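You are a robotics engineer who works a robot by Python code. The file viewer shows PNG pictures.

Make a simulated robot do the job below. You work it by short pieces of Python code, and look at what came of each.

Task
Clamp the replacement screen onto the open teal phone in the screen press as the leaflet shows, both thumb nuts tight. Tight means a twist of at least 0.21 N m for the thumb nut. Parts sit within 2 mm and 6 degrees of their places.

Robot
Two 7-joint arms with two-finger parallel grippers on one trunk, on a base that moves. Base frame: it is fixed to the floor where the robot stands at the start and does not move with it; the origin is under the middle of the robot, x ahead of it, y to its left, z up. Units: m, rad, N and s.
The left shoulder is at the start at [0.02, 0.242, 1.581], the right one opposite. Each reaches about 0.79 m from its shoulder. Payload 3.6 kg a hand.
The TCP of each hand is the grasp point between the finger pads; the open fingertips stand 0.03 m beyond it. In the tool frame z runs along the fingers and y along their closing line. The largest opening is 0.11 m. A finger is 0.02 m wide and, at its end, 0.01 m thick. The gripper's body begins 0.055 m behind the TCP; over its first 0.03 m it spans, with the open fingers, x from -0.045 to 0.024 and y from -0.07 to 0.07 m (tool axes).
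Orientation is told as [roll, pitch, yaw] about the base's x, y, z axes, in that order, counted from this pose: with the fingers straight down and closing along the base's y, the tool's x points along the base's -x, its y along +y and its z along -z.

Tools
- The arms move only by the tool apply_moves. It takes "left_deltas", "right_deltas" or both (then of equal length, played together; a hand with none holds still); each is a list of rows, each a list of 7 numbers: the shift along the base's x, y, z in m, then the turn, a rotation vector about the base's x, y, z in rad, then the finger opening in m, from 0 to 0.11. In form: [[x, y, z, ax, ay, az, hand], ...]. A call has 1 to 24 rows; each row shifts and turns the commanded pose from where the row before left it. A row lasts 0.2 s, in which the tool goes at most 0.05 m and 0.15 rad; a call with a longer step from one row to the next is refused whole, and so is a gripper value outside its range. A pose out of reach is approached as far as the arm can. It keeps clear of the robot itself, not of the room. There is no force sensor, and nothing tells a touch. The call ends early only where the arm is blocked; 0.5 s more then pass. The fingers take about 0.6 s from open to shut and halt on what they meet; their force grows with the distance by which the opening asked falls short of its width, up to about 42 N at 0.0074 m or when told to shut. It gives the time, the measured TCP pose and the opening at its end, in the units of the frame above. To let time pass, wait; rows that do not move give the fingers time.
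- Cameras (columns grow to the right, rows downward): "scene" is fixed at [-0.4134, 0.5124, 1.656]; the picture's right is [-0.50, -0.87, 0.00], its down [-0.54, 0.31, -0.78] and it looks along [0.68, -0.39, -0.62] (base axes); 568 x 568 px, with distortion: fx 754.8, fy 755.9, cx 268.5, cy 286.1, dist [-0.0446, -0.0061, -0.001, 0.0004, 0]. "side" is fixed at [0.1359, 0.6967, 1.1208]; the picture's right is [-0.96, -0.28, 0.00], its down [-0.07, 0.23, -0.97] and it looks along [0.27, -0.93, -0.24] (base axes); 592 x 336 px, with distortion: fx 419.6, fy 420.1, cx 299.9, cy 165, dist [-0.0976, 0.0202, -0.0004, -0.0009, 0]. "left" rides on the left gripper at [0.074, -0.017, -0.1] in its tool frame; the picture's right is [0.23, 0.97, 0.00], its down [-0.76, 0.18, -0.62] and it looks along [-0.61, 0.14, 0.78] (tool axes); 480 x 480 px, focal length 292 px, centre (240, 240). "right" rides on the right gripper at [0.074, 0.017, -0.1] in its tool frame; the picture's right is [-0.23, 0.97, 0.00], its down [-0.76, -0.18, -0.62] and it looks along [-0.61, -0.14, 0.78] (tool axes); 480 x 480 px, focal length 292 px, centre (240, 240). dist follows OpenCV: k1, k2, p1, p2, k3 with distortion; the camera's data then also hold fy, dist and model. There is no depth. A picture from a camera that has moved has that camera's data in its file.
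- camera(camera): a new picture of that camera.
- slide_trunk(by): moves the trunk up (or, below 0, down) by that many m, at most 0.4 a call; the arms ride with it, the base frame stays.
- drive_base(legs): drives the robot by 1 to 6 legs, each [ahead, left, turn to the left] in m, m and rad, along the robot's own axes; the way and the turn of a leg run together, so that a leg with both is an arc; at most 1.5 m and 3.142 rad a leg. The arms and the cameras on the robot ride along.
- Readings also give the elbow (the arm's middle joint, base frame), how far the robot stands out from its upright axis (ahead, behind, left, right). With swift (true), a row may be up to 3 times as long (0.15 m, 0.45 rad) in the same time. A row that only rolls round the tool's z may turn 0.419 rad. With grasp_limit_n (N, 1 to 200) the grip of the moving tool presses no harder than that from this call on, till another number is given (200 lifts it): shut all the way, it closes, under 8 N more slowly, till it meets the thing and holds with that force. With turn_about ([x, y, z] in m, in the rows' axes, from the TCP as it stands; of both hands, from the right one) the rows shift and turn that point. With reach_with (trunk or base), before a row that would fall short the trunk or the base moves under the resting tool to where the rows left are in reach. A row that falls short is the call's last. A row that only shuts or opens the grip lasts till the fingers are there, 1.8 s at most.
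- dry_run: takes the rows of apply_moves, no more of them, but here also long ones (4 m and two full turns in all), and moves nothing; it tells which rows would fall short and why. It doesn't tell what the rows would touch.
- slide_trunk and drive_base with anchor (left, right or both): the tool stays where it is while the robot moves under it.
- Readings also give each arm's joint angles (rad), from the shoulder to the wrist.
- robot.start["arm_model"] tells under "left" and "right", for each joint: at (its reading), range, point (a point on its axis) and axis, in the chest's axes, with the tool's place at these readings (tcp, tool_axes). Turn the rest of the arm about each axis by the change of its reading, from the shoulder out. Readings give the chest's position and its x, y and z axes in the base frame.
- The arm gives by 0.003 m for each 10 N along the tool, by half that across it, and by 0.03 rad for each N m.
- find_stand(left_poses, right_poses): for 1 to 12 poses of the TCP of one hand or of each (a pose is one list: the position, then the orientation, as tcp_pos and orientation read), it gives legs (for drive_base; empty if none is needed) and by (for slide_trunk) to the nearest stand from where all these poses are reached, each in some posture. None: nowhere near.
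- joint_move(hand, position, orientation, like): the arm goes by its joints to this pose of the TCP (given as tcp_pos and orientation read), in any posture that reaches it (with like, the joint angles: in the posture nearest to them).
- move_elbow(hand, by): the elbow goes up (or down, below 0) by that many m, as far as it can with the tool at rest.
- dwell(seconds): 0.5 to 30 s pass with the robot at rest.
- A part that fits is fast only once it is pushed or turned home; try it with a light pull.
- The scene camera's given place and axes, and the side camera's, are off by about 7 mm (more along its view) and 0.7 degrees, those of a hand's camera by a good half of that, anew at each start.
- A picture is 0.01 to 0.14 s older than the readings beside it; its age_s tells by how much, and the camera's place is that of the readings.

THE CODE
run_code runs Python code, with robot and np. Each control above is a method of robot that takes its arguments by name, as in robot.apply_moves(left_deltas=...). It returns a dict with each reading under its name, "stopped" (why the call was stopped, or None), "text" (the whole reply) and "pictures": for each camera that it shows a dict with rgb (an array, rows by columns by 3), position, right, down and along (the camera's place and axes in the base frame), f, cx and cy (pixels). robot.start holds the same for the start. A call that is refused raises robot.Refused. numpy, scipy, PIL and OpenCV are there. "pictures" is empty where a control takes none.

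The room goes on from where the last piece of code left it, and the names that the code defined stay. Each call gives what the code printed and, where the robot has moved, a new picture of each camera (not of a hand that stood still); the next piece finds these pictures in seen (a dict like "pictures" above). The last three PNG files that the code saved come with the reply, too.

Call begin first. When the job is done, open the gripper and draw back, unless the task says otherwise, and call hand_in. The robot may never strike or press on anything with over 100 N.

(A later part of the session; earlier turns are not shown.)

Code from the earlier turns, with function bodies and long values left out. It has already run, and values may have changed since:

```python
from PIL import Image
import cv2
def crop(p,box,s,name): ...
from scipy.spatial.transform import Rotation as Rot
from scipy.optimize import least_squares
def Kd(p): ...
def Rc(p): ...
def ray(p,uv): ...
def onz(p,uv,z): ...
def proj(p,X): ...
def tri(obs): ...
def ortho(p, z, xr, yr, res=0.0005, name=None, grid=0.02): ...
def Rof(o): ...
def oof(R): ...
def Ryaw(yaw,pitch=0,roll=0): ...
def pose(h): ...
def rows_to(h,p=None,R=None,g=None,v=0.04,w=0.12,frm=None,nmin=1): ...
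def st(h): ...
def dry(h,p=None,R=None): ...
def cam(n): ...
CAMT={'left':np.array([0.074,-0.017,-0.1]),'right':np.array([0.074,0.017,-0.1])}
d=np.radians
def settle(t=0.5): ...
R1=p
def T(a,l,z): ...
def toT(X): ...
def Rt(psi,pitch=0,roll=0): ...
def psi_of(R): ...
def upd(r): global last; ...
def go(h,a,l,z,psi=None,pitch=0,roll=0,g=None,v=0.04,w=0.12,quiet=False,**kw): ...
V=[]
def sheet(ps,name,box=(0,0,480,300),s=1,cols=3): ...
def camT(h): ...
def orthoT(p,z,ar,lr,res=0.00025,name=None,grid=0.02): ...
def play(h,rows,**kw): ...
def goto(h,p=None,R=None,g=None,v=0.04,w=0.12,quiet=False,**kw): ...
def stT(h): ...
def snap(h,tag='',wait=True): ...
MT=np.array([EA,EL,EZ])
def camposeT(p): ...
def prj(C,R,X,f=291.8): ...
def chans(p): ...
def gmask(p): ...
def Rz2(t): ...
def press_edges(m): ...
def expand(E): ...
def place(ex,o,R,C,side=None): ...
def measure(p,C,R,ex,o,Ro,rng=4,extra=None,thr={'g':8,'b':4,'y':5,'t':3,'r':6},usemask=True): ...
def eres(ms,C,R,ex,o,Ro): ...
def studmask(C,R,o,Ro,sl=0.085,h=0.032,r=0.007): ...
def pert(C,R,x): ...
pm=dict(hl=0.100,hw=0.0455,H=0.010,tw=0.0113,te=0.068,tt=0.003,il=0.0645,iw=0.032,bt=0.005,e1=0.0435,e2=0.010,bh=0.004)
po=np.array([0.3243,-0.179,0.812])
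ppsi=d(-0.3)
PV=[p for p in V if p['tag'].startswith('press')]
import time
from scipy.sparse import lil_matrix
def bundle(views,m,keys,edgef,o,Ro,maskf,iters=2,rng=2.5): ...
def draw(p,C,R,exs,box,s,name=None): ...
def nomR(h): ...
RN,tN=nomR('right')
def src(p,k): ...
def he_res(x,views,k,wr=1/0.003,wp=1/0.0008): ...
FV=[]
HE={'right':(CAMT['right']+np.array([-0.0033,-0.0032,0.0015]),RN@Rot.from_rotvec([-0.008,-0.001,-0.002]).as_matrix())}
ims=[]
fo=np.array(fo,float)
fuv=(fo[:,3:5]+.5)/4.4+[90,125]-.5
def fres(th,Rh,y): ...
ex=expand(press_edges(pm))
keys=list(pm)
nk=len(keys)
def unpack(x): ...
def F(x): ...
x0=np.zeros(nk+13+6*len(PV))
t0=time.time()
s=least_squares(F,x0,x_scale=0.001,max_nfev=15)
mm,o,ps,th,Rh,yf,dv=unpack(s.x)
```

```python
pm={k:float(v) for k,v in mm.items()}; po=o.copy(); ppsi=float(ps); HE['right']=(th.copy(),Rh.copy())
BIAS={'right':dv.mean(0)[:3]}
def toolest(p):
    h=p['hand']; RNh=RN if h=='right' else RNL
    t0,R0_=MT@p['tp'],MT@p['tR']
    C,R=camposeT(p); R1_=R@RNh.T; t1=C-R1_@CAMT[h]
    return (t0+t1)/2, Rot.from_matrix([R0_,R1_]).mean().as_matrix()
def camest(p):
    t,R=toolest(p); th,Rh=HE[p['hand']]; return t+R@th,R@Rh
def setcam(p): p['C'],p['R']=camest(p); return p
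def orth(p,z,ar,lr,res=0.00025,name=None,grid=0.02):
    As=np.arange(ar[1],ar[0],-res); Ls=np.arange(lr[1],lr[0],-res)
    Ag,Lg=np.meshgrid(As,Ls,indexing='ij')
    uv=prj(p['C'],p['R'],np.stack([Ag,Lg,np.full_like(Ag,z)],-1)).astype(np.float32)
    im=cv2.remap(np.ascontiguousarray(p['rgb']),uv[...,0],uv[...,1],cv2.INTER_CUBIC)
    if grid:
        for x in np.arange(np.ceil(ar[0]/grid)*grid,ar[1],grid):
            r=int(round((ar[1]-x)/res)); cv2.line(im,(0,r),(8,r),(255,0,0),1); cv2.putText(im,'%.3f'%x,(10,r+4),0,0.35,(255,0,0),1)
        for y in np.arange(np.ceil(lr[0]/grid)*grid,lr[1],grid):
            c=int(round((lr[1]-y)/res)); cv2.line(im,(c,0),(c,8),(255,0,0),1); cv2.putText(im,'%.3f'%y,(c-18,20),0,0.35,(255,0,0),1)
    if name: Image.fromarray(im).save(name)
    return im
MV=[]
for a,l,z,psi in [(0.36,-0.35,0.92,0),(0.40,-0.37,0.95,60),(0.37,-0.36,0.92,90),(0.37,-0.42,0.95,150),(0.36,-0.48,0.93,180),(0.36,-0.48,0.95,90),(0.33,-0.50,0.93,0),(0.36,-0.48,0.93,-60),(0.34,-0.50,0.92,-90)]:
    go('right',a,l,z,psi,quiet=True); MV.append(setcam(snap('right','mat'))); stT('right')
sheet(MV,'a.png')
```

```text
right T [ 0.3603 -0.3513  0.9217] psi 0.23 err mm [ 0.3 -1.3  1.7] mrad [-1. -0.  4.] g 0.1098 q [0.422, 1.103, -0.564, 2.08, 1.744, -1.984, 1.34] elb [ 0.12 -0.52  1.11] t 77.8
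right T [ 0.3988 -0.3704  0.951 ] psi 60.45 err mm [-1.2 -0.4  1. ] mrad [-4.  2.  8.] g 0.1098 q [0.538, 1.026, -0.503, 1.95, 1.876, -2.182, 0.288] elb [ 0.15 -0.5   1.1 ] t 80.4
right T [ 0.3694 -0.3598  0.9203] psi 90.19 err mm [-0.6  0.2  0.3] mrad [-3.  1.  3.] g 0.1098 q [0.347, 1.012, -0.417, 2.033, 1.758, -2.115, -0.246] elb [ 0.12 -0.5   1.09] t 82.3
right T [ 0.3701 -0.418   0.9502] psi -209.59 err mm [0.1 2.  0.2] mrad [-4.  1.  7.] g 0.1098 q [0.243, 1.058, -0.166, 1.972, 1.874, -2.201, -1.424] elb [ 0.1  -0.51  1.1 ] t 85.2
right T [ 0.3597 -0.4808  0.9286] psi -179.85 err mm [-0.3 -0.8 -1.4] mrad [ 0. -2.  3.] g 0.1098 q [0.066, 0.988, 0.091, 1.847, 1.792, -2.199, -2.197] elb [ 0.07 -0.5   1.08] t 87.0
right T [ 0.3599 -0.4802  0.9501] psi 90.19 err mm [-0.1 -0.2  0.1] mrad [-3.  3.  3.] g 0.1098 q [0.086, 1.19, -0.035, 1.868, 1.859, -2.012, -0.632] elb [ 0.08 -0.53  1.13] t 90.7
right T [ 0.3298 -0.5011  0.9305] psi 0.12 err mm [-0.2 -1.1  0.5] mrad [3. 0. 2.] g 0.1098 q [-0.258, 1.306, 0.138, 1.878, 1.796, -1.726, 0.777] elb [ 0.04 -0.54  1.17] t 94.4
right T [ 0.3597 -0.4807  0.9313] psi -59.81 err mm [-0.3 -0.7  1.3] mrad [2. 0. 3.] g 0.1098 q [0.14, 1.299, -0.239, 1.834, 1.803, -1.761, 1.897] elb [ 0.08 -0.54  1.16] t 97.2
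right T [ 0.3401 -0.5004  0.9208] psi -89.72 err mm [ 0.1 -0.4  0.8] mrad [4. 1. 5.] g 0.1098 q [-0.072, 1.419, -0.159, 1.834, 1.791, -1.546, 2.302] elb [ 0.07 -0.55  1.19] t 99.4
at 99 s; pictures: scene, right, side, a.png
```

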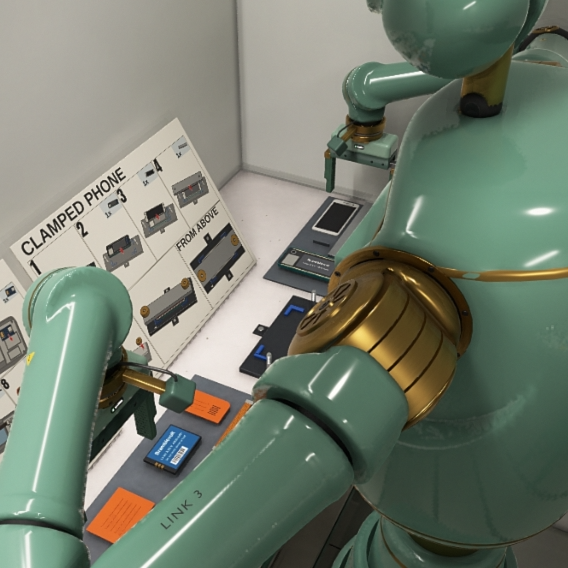

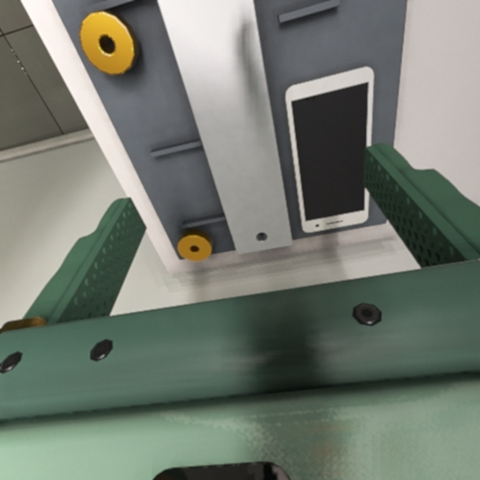

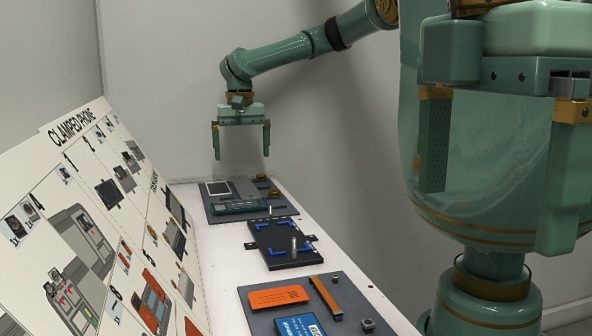

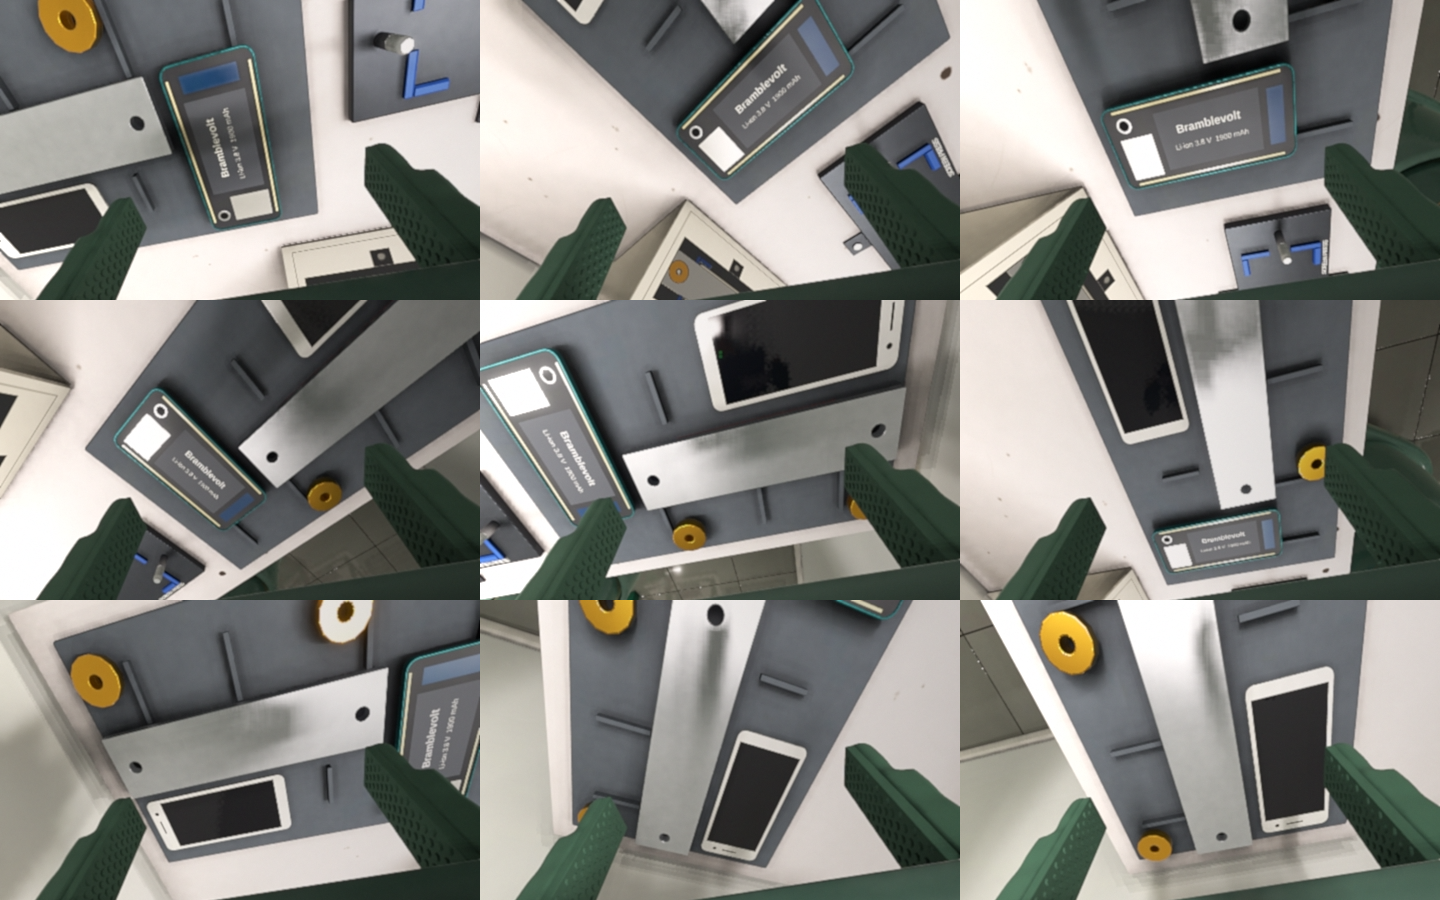

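```python
Image.fromarray(np.vstack([orth(MV[i],0.815,(0.23,0.46),(-0.66,-0.29),0.0003) for i in (4,6)])).save('a.png')
Image.fromarray(np.hstack([orth(MV[i],0.815,(0.29,0.46),(-0.43,-0.30),0.00025) for i in (0,2,3)])).save('b.png')
crop(MV[0],(20,0,320,240),4.5,'c.png')
```

```text
at 99 s; pictures: a.png, b.png, c.png
```

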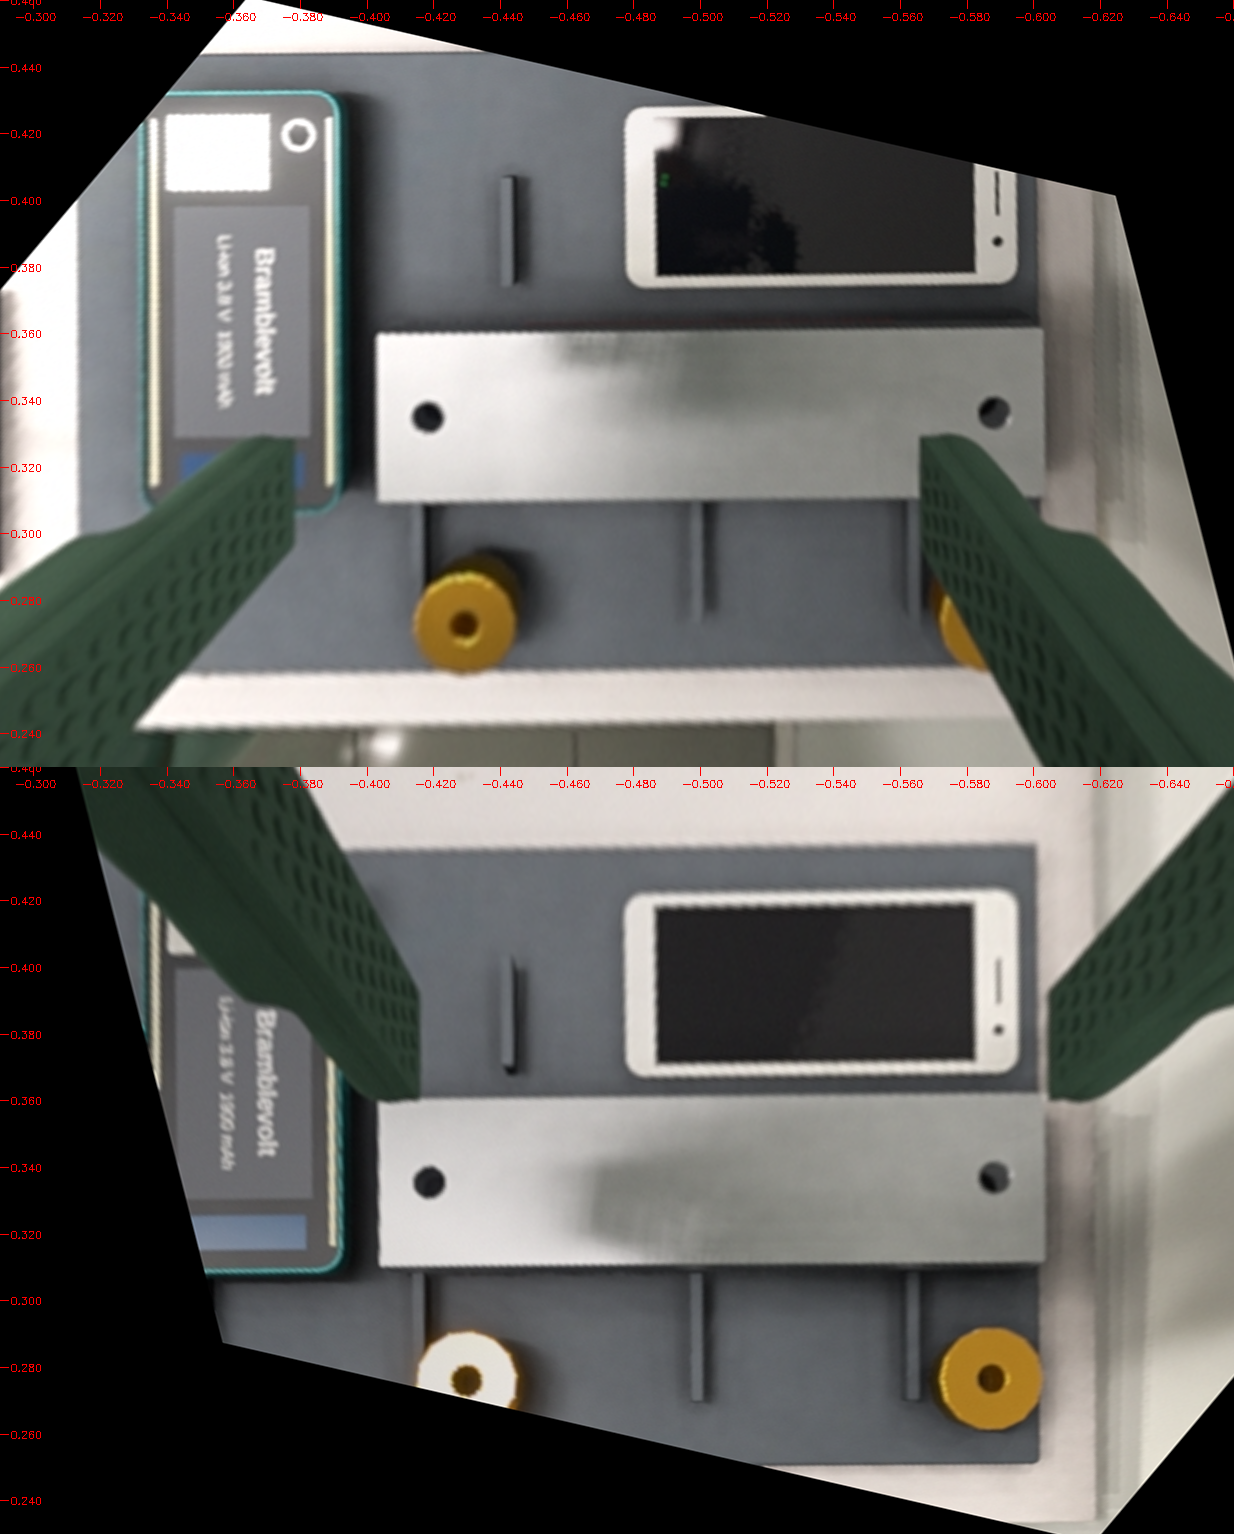

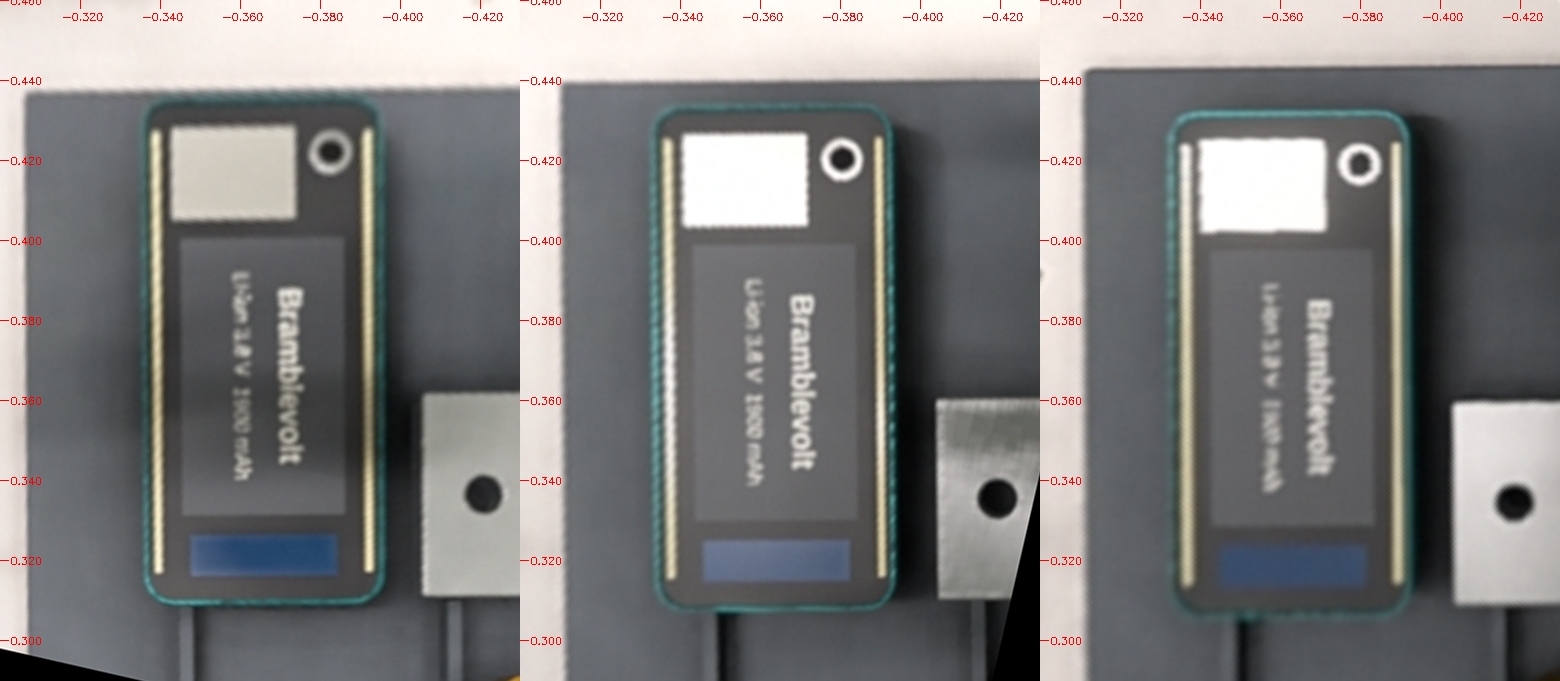

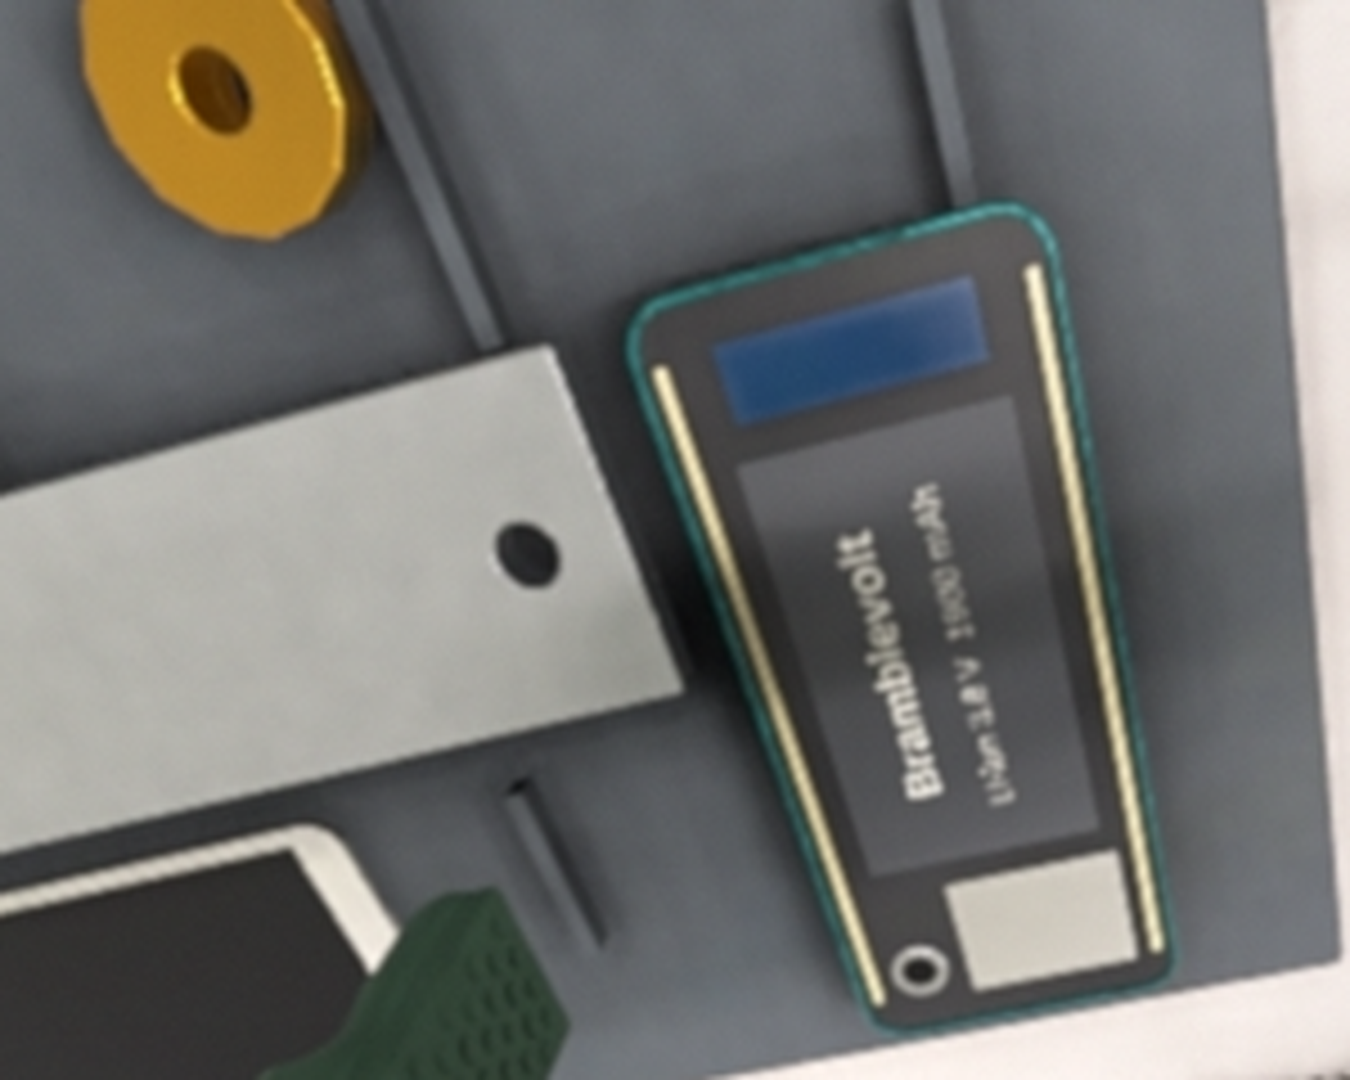

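```python
def rect(a0,a1,l0,l1,zt,zb,ch,pol,trim=0.003,na=8,nl=8,sides='+a-a+l-l'):
    E=[]
    if '+a' in sides: E.append(((a1,l0+trim),(a1,l1-trim),(1,0),zt,zb,ch,pol,nl))
    if '-a' in sides: E.append(((a0,l0+trim),(a0,l1-trim),(-1,0),zt,zb,ch,pol,nl))
    if '+l' in sides: E.append(((a0+trim,l1),(a1-trim,l1),(0,1),zt,zb,ch,pol,na))
    if '-l' in sides: E.append(((a0+trim,l0),(a1-trim,l0),(0,-1),zt,zb,ch,pol,na))
    return E
def circ(ca,cl,r,zt,zb,ch,pol,n=16):
    return [((ca+r*np.cos(t),cl+r*np.sin(t)),)*2+((np.cos(t),np.sin(t)),zt,zb,ch,pol,1) for t in np.arange(n)*2*np.pi/n]
# parts in their own frame: long axis = l, camera end = +l, z=0 top face
def phone_edges(m):
    E=[]
    for s in(1,-1):
        E.append(((s*m['so'],-0.05),(s*m['so'],0.05),(s,0),0,0,'y',1,14))
        E.append(((s*m['si'],-0.05),(s*m['si'],0.05),(-s,0),0,0,'y',1,14))
        E.append(((s*m['hw'],-0.052),(s*m['hw'],0.052),(s,0),0,-m['H'],'t',1,12))
        E.append(((-0.02,s*m['hl']),(0.02,s*m['hl']),(0,s),0,-m['H'],'t',1,8))
    E+=rect(m['w0'],m['w1'],m['w2'],m['w3'],0,0,'g',1,na=5,nl=5)
    E+=rect(-m['b1'],m['b1'],m['b2'],m['b3'],0,0,'b',1,na=5,nl=2)
    return E
def screen_edges(m):
    return rect(-m['hw'],m['hw'],-m['hl'],m['hl'],0,-m['H'],'g',1,0.008,8,14)+rect(-m['dw'],m['dw'],m['d0'],m['d1'],0,0,'g',-1,0.003,8,14)
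def plate_edges(m):
    return rect(-m['hw'],m['hw'],-m['hl'],m['hl'],0,0,'g',1,0.003,8,24)+circ(0,m['sl'],m['r'],0,0,'g',-1)+circ(0,-m['sl'],m['r'],0,0,'g',-1)
def nut_edges(m): return circ(0,0,m['R'],0,-m['H'],'y',1,36)+circ(0,0,m['r'],0,0,'g',-1,12)
def mat_edges(m): return rect(-m['hw'],m['hw'],-m['hl'],m['hl'],0,0,'g',-1,0.01,20,30)
def Rv(v): return Rot.from_rotvec(v).as_matrix()
OB={'phone':dict(f=phone_edges,m=dict(so=0.0277,si=0.0251,hw=0.030,hl=0.063,H=0.008,w0=-0.0235,w1=0.008,w2=0.0335,w3=0.0565,b1=0.018,b2=-0.056,b3=-0.046),o=np.array([0.371,-0.3635,0.812]),R=Rz2(d(-89.7))),
 'screen':dict(f=screen_edges,m=dict(hw=0.029,hl=0.062,H=0.002,dw=0.0245,d0=-0.053,d1=0.0485),o=np.array([0.400,-0.538,0.805]),R=Rz2(d(180.5))),
 'plate':dict(f=plate_edges,m=dict(hw=0.025,hl=0.0995,sl=0.0845,r=0.0045),o=np.array([0.3358,-0.5033,0.8155]),R=Rz2(d(0.45))),
 'nutA':dict(f=nut_edges,m=dict(R=0.015,H=0.012,r=0.004),o=np.array([0.2755,-0.430,0.814]),R=np.eye(3)),
 'nutB':dict(f=nut_edges,m=dict(R=0.015,H=0.012,r=0.004),o=np.array([0.276,-0.588,0.814]),R=np.eye(3)),
 'mat':dict(f=mat_edges,m=dict(hw=0.096,hl=0.150),o=np.array([0.347,-0.457,0.802]),R=Rz2(d(0.45)))}
def show(p,names,box=(0,0,480,300),s=1.5,name=None):
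    return draw(p,p['C'],p['R'],[(expand(OB[n]['f'](OB[n]['m'])),OB[n]['o'],OB[n]['R'],(255,0,0)) for n in names],box,s,name)
Image.fromarray(np.vstack([np.hstack([show(MV[i],OB) for i in r]) for r in((0,2),(4,5),(6,8))])).save('a.png')
crop(MV[8],(0,100,130,200),9,'b.png')
crop(R1,(200,0,320,50),10,'c.png')
```

```text
at 99 s; pictures: a.png, b.png, c.png
```

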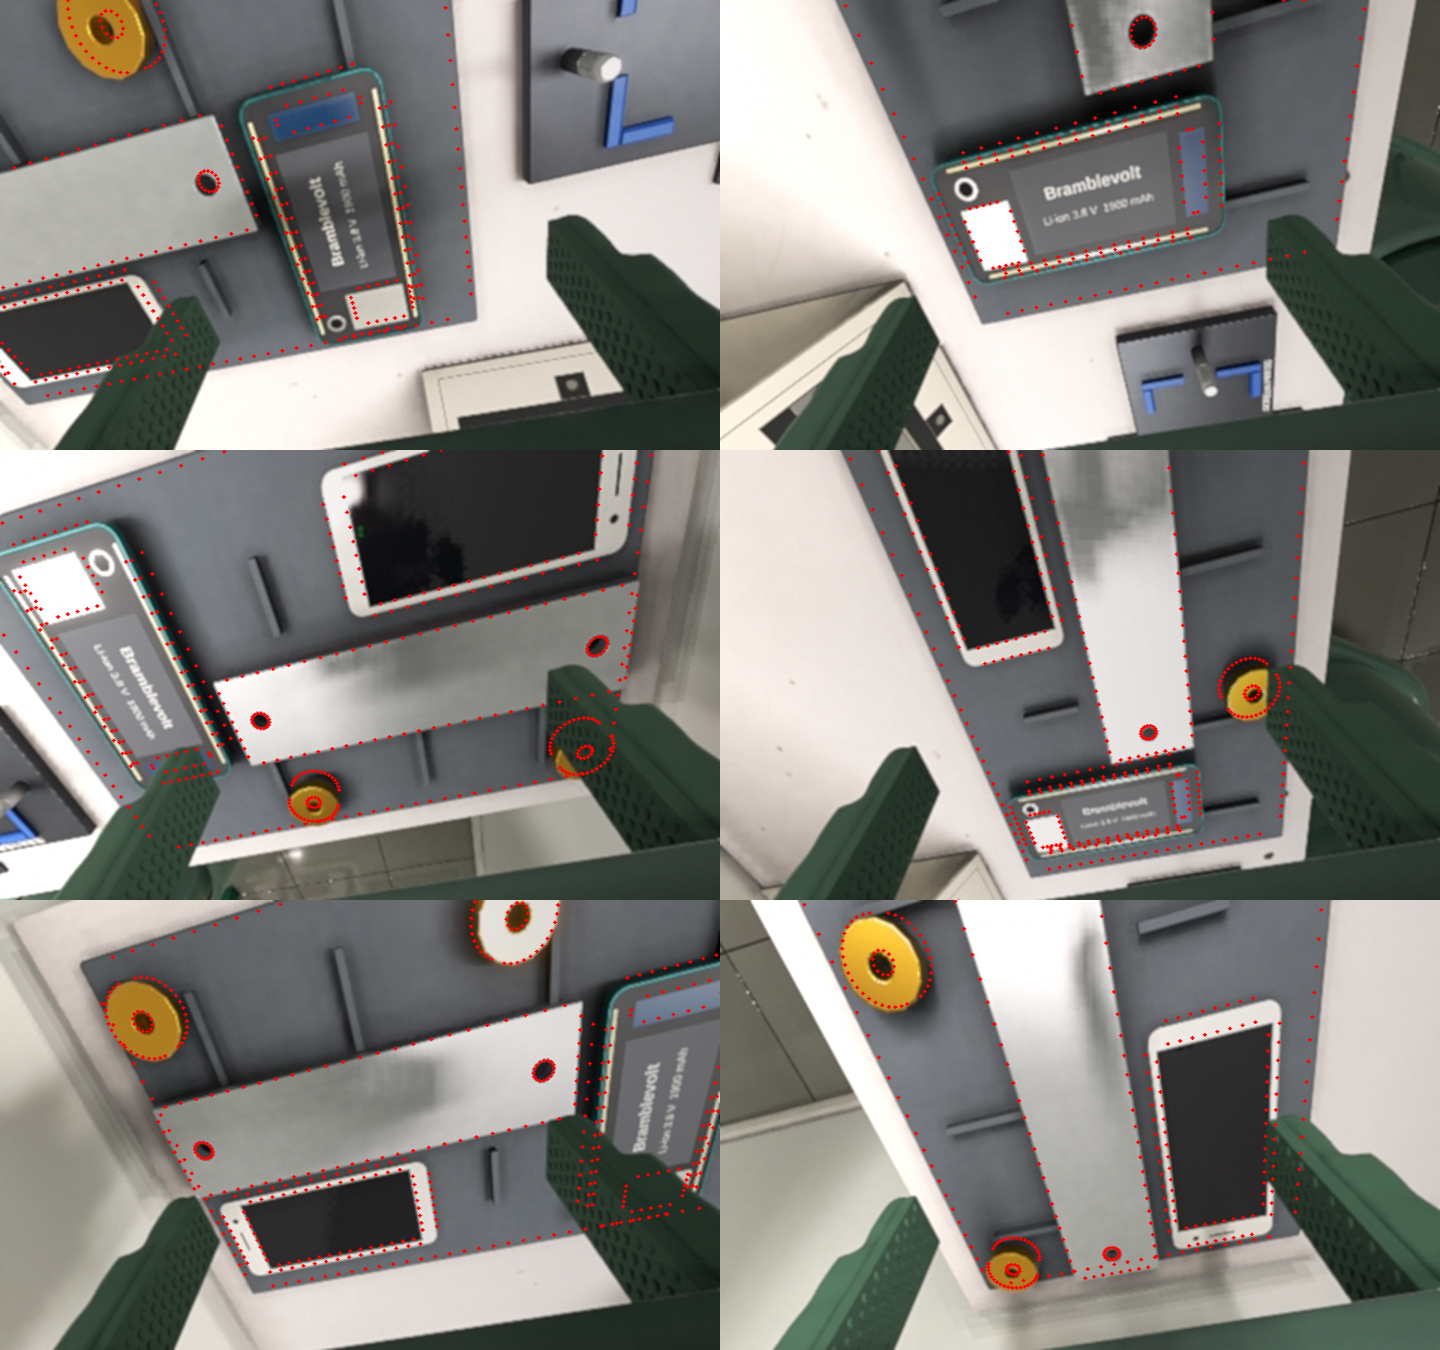

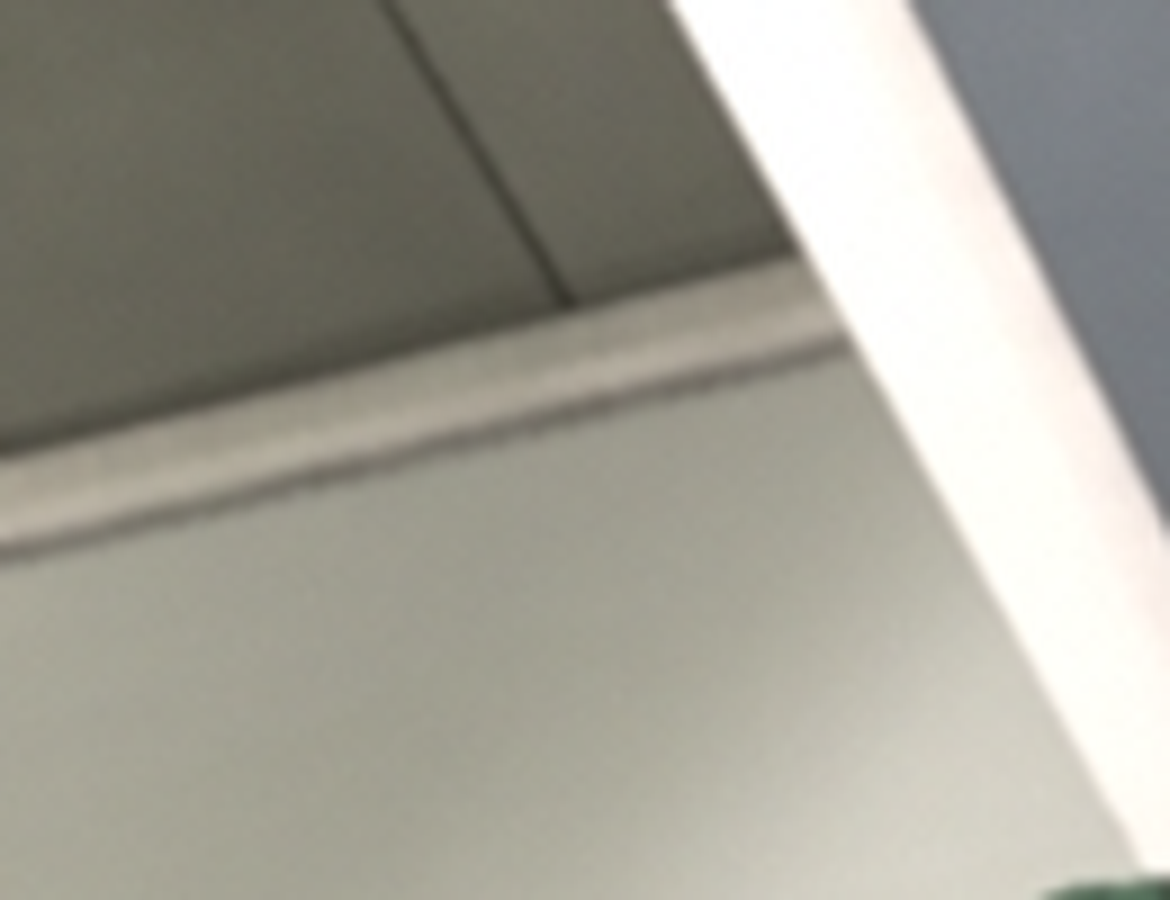

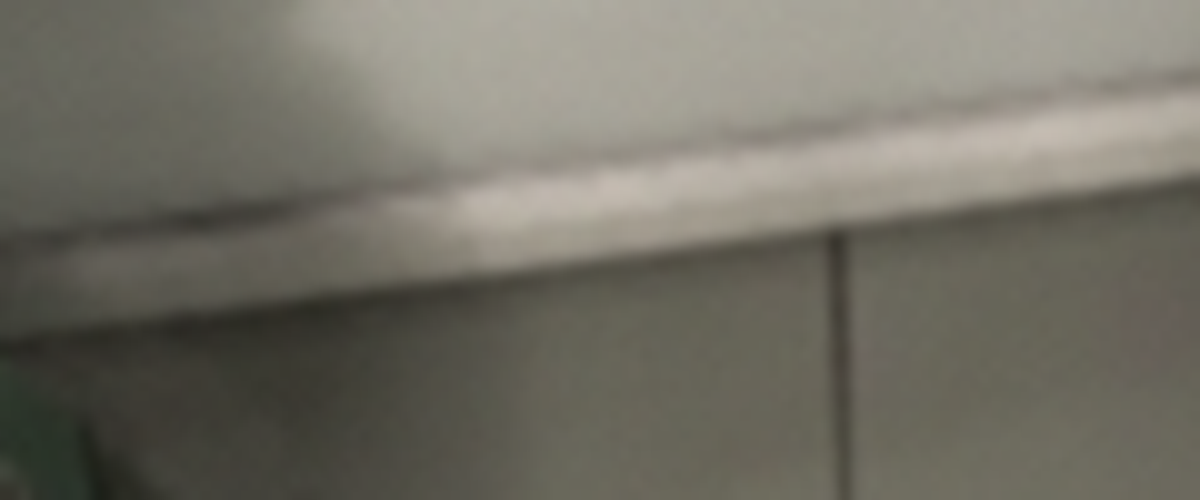

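```python
OB['press']=dict(f=press_edges,m=pm,o=po,R=Rz2(ppsi))
OB['phone']['o'][2]=0.8155; OB['screen']['o'][2]=0.8035; OB['nutA']['o'][2]=0.816;OB['nutB']['o'][2]=0.816
def cam_prior(p,C,R,sp=0.0007,sr=0.002):
    t,Rt_=toolest(p); th,Rh=HE[p['hand']]; Rn=R@Rh.T; tn=C-Rn@th
    return np.r_[(tn-t)/sp,Rot.from_matrix(Rn@Rt_.T).as_rotvec()/sr]
def fit(views,free,fixed=(),rngs=(5,3,2),camfree=True,verbose=True,masks=None,sp=0.0007,sr=0.002):
    # free: name -> (dofs, keys); dofs from x y z a b c (a,b tilts, c yaw)
    names=list(free)+list(fixed)
    for rng in rngs:
        EX={n:expand(OB[n]['f'](OB[n]['m'])) for n in names}
        MS=[{n:measure(p,p['C'],p['R'],EX[n],OB[n]['o'],OB[n]['R'],rng,(masks(p,n) if masks else (studmask(p['C'],p['R'],po,Rz2(ppsi)) if n=='press' else None))) for n in names} for p in views]
        idx={};k=0
        for n,(dof,ks) in free.items(): idx[n]=k; k+=len(dof)+len(ks)
        nk=k; nx=nk+(6*len(views) if camfree else 0)
        def obj(x,n):
            ob=OB[n]
            if n not in free: return ob['m'],ob['o'],ob['R']
            dof,ks=free[n]; y=x[idx[n]:]; q=np.zeros(6)
            for i,c in enumerate(dof): q['xyzabc'.index(c)]=y[i]
            m=dict(ob['m']); m.update({kk:m[kk]+y[len(dof)+i] for i,kk in enumerate(ks)})
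            return m,ob['o']+q[:3],Rv(q[3:])@ob['R']
        def f(x,raw=False):
            O={n:obj(x,n) for n in names}; E={n:(expand(OB[n]['f'](O[n][0])) if n in free and free[n][1] else EX[n]) for n in names}
            out=[];rw={n:[] for n in names}
            for j,p in enumerate(views):
                C,R=pert(p['C'],p['R'],x[nk+6*j:nk+6*j+6]) if camfree else (p['C'],p['R'])
                for n in names:
                    r=eres(MS[j][n],C,R,E[n],O[n][1],O[n][2]); rw[n].append(r); r=r/0.3
                    out.append(np.sign(r)*np.sqrt(2*np.log1p(r*r/2))/2)
                if camfree: out.append(cam_prior(p,C,R,sp,sr))
            out.append(x[:nk]/0.02)
            return rw if raw else np.concatenate(out)
        Js=None
        if camfree and len(views)>2:
            ns=[sum(ms[n]['ok'].sum() for n in names)+6 for ms in MS]; Js=lil_matrix((sum(ns)+nk,nx),dtype=int); r0=0
            for j,nn in enumerate(ns):
                c=r0
                for n in names:
                    q=MS[j][n]['ok'].sum()
                    if n in free and q: Js[c:c+q,idx[n]:idx[n]+len(free[n][0])+len(free[n][1])]=1
                    c+=q
                Js[r0:r0+nn,nk+6*j:nk+6*j+6]=1; r0+=nn
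            for i in range(nk): Js[r0+i,i]=1
        s=least_squares(f,np.zeros(nx),x_scale='jac',jac_sparsity=Js,max_nfev=25)
        rw=f(s.x,True)
        new={n:obj(s.x,n) for n in free}
        for n in free: OB[n]['m'],OB[n]['o'],OB[n]['R']=new[n]
        if camfree:
            for j,p in enumerate(views): p['C'],p['R']=pert(p['C'],p['R'],s.x[nk+6*j:nk+6*j+6])
    if verbose:
        for n in names:
            r=np.concatenate(rw[n]); ob=OB[n]
            print(n,'n',len(r),'med %.2f'%(np.median(np.abs(r)) if len(r) else -1),'o',ob['o'],'yaw %.2f'%np.degrees(np.arctan2(ob['R'][1,0],ob['R'][0,0])),'normal',ob['R'][:2,2].round(3),({k:round(float(v)*1000,2) for k,v in ob['m'].items()} if n in free and free[n][1] else ''))
    return s
t0=time.time()
OB['mat']['m']['hw']=0.097; OB['mat']['m']['hl']=0.152
fit(MV,{n:('xyzc' if 'nut' not in n else 'xyz',[]) for n in('phone','screen','plate','nutA','nutB')},['press'],rngs=(6,4))
fit(MV,{n:('xyzabc' if 'nut' not in n else 'xyz',list(OB[n]['m'])) for n in('phone','screen','plate','nutA','nutB','mat')},['press'],rngs=(4,2.5,2))
print(time.time()-t0)
Image.fromarray(np.vstack([np.hstack([show(MV[i],OB) for i in r]) for r in((0,2),(4,5),(6,8))])).save('a.png')
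def rayT(p,uv):
    v=p['R']@np.array([(uv[0]-239.5)/291.8,(uv[1]-239.5)/291.8,1]); return p['C'],v/np.linalg.norm(v)
def atz(p,uv,z): o,v=rayT(p,uv); return o+v*(z-o[2])/v[2]
p=MV[8]; B=atz(p,(400/9-.5,100+350/9-.5),0); print('skirt foot',B)
for h in(0.06,0.08,0.1): print(h,atz(p,(420/9-.5,100+455/9-.5),h))
```

```text
phone n 770 med 0.59 o [ 0.3699 -0.3643  0.8171] yaw -89.64 normal [0. 0.] 
screen n 442 med 0.43 o [ 0.4007 -0.5397  0.8057] yaw -179.27 normal [0. 0.] 
plate n 547 med 0.22 o [ 0.3358 -0.504   0.8162] yaw 0.48 normal [0. 0.] 
nutA n 229 med 0.42 o [ 0.2756 -0.4312  0.8185] yaw 0.00 normal [0. 0.] 
nutB n 99 med 0.20 o [ 0.2761 -0.5867  0.8185] yaw 0.00 normal [0. 0.] 
press n 281 med 0.23 o [ 0.3233 -0.178   0.8109] yaw 0.43 normal [0. 0.] 
phone n 779 med 0.18 o [ 0.37   -0.365   0.8185] yaw -89.61 normal [-0.001 -0.009] {'so': 27.46, 'si': 24.43, 'hw': 30.23, 'hl': 62.71, 'H': -0.1, 'w0': -22.12, 'w1': 8.49, 'w2': 32.28, 'w3': 55.08, 'b1': 18.06, 'b2': -55.15, 'b3': -44.95}
screen n 445 med 0.08 o [ 0.3998 -0.5381  0.8082] yaw -179.40 normal [0.003 0.003] {'hw': 28.07, 'hl': 60.72, 'H': 0.35, 'dw': 24.52, 'd0': -51.42, 'd1': 47.37}
plate n 547 med 0.16 o [ 0.3358 -0.5036  0.8172] yaw 0.47 normal [-0.002  0.001] {'hw': 24.97, 'hl': 99.02, 'sl': 83.98, 'r': 4.55}
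nutA n 221 med 0.20 o [ 0.276  -0.4315  0.8201] yaw 0.00 normal [0. 0.] {'R': 14.58, 'H': 8.11, 'r': 4.16}
nutB n 94 med 0.18 o [ 0.2766 -0.5855  0.8201] yaw 0.00 normal [0. 0.] {'R': 14.7, 'H': 7.86, 'r': 3.95}
mat n 422 med 0.10 o [ 0.3474 -0.4562  0.8045] yaw 0.44 normal [0.    0.001] {'hw': 97.4, 'hl': 151.38}
press n 280 med 0.29 o [ 0.3233 -0.178   0.8109] yaw 0.43 normal [0. 0.] 
67.58480834960938
skirt foot [-0.3983 -0.6313  0.    ]
0.06 [-0.3715 -0.6561  0.06  ]
0.08 [-0.3564 -0.6514  0.08  ]
0.1 [-0.3412 -0.6467  0.1   ]
at 99 s; pictures: a.png
```

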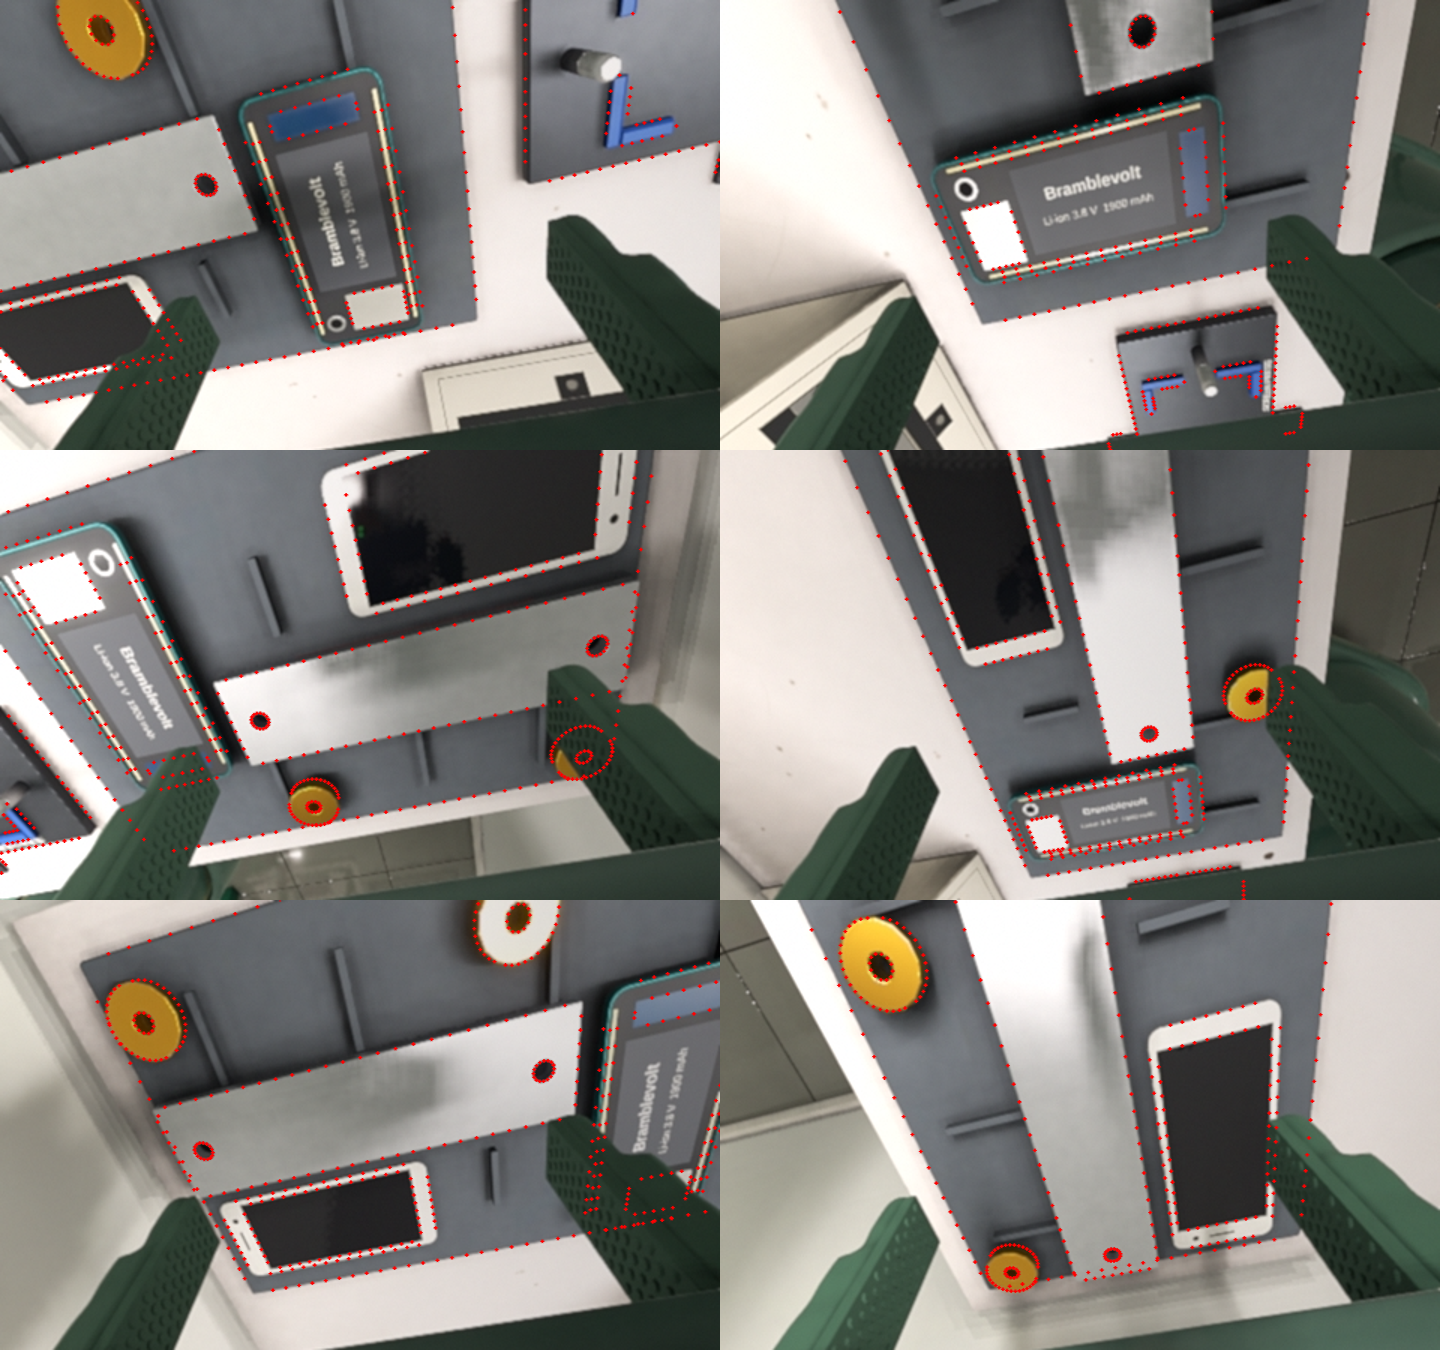

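```python
go('right',0.34,-0.42,0.95,-30)
dry('right',T(0.29,-0.38,0.88),Rt(0,-40))
dry('right',T(0.29,-0.2,0.89),Rt(0,-40))
```

```text
right T [ 0.3394 -0.4212  0.9498] psi -29.91 err mm [-0.6 -1.2 -0.2] mrad [-2. -1.  2.] g 0.1098 q [0.12, 1.312, -0.234, 2.075, 1.822, -1.838, 1.635] elb [ 0.08 -0.54  1.16] t 101.6
every row is in reach
right hand would fall short: row 1 (row 1: joint 4 at its end (1 is at the shoulder); short by 0.076 m and 0.279 rad; another posture of the arm reaches the last pose; with reach_with the robot looks for a place from which the rows are in reach)
at 102 s; pictures: scene, right, side
```

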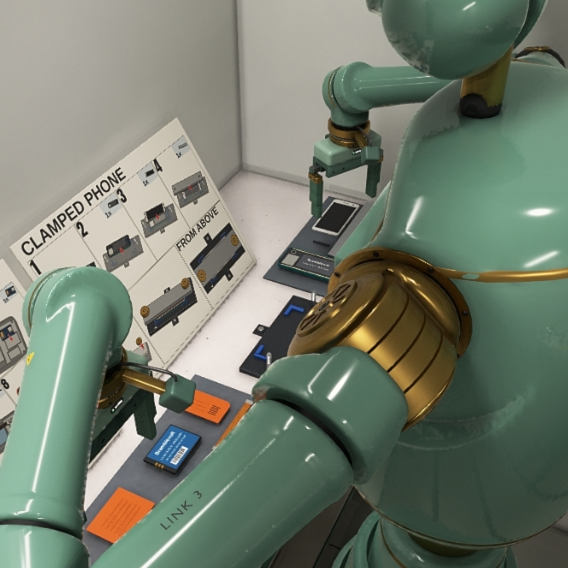

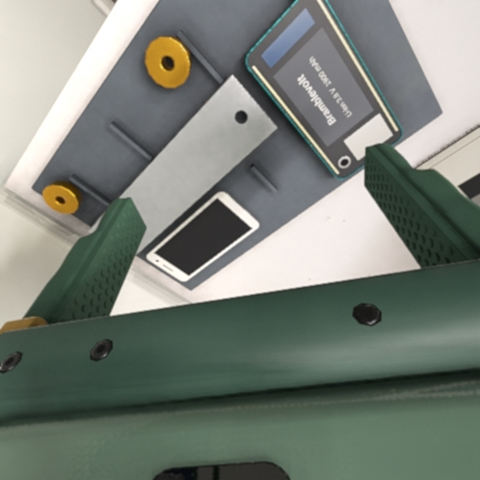

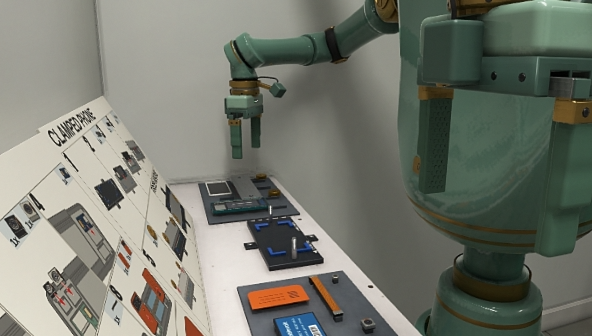

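```python
go('right',0.30,-0.39,0.93,0,-20,quiet=True)
go('right',0.29,-0.39,0.875,0,-40,quiet=True); A=setcam(snap('right','low')); stT('right')
go('right',0.31,-0.37,0.93,-20,-20,quiet=True)
go('right',0.37,-0.31,0.885,-80,-35,quiet=True); B=setcam(snap('right','low')); stT('right')
Image.fromarray(A['rgb'][:280][::-1,::-1]).resize((1440,840),Image.LANCZOS).save('a.png')
Image.fromarray(B['rgb'][:280][::-1,::-1]).resize((1440,840),Image.LANCZOS).save('b.png')
```

```text
right T [ 0.2908 -0.3893  0.8762] psi 0.52 err mm [0.8 0.7 1.2] mrad [-5.  2.  5.] g 0.1098 q [-0.754, 0.675, 0.291, 2.314, 0.689, -0.944, 0.592] elb [-0.11 -0.44  1.07] t 104.8
right T [ 0.3697 -0.311   0.8854] psi -79.52 err mm [-0.3 -1.   0.4] mrad [-1.  4.  5.] g 0.1098 q [0.126, 0.124, -0.232, 2.028, 0.576, -2.655, 2.482] elb [ 0.09 -0.28  0.94] t 109.7
at 110 s; pictures: scene, right, side, a.png, b.png
```

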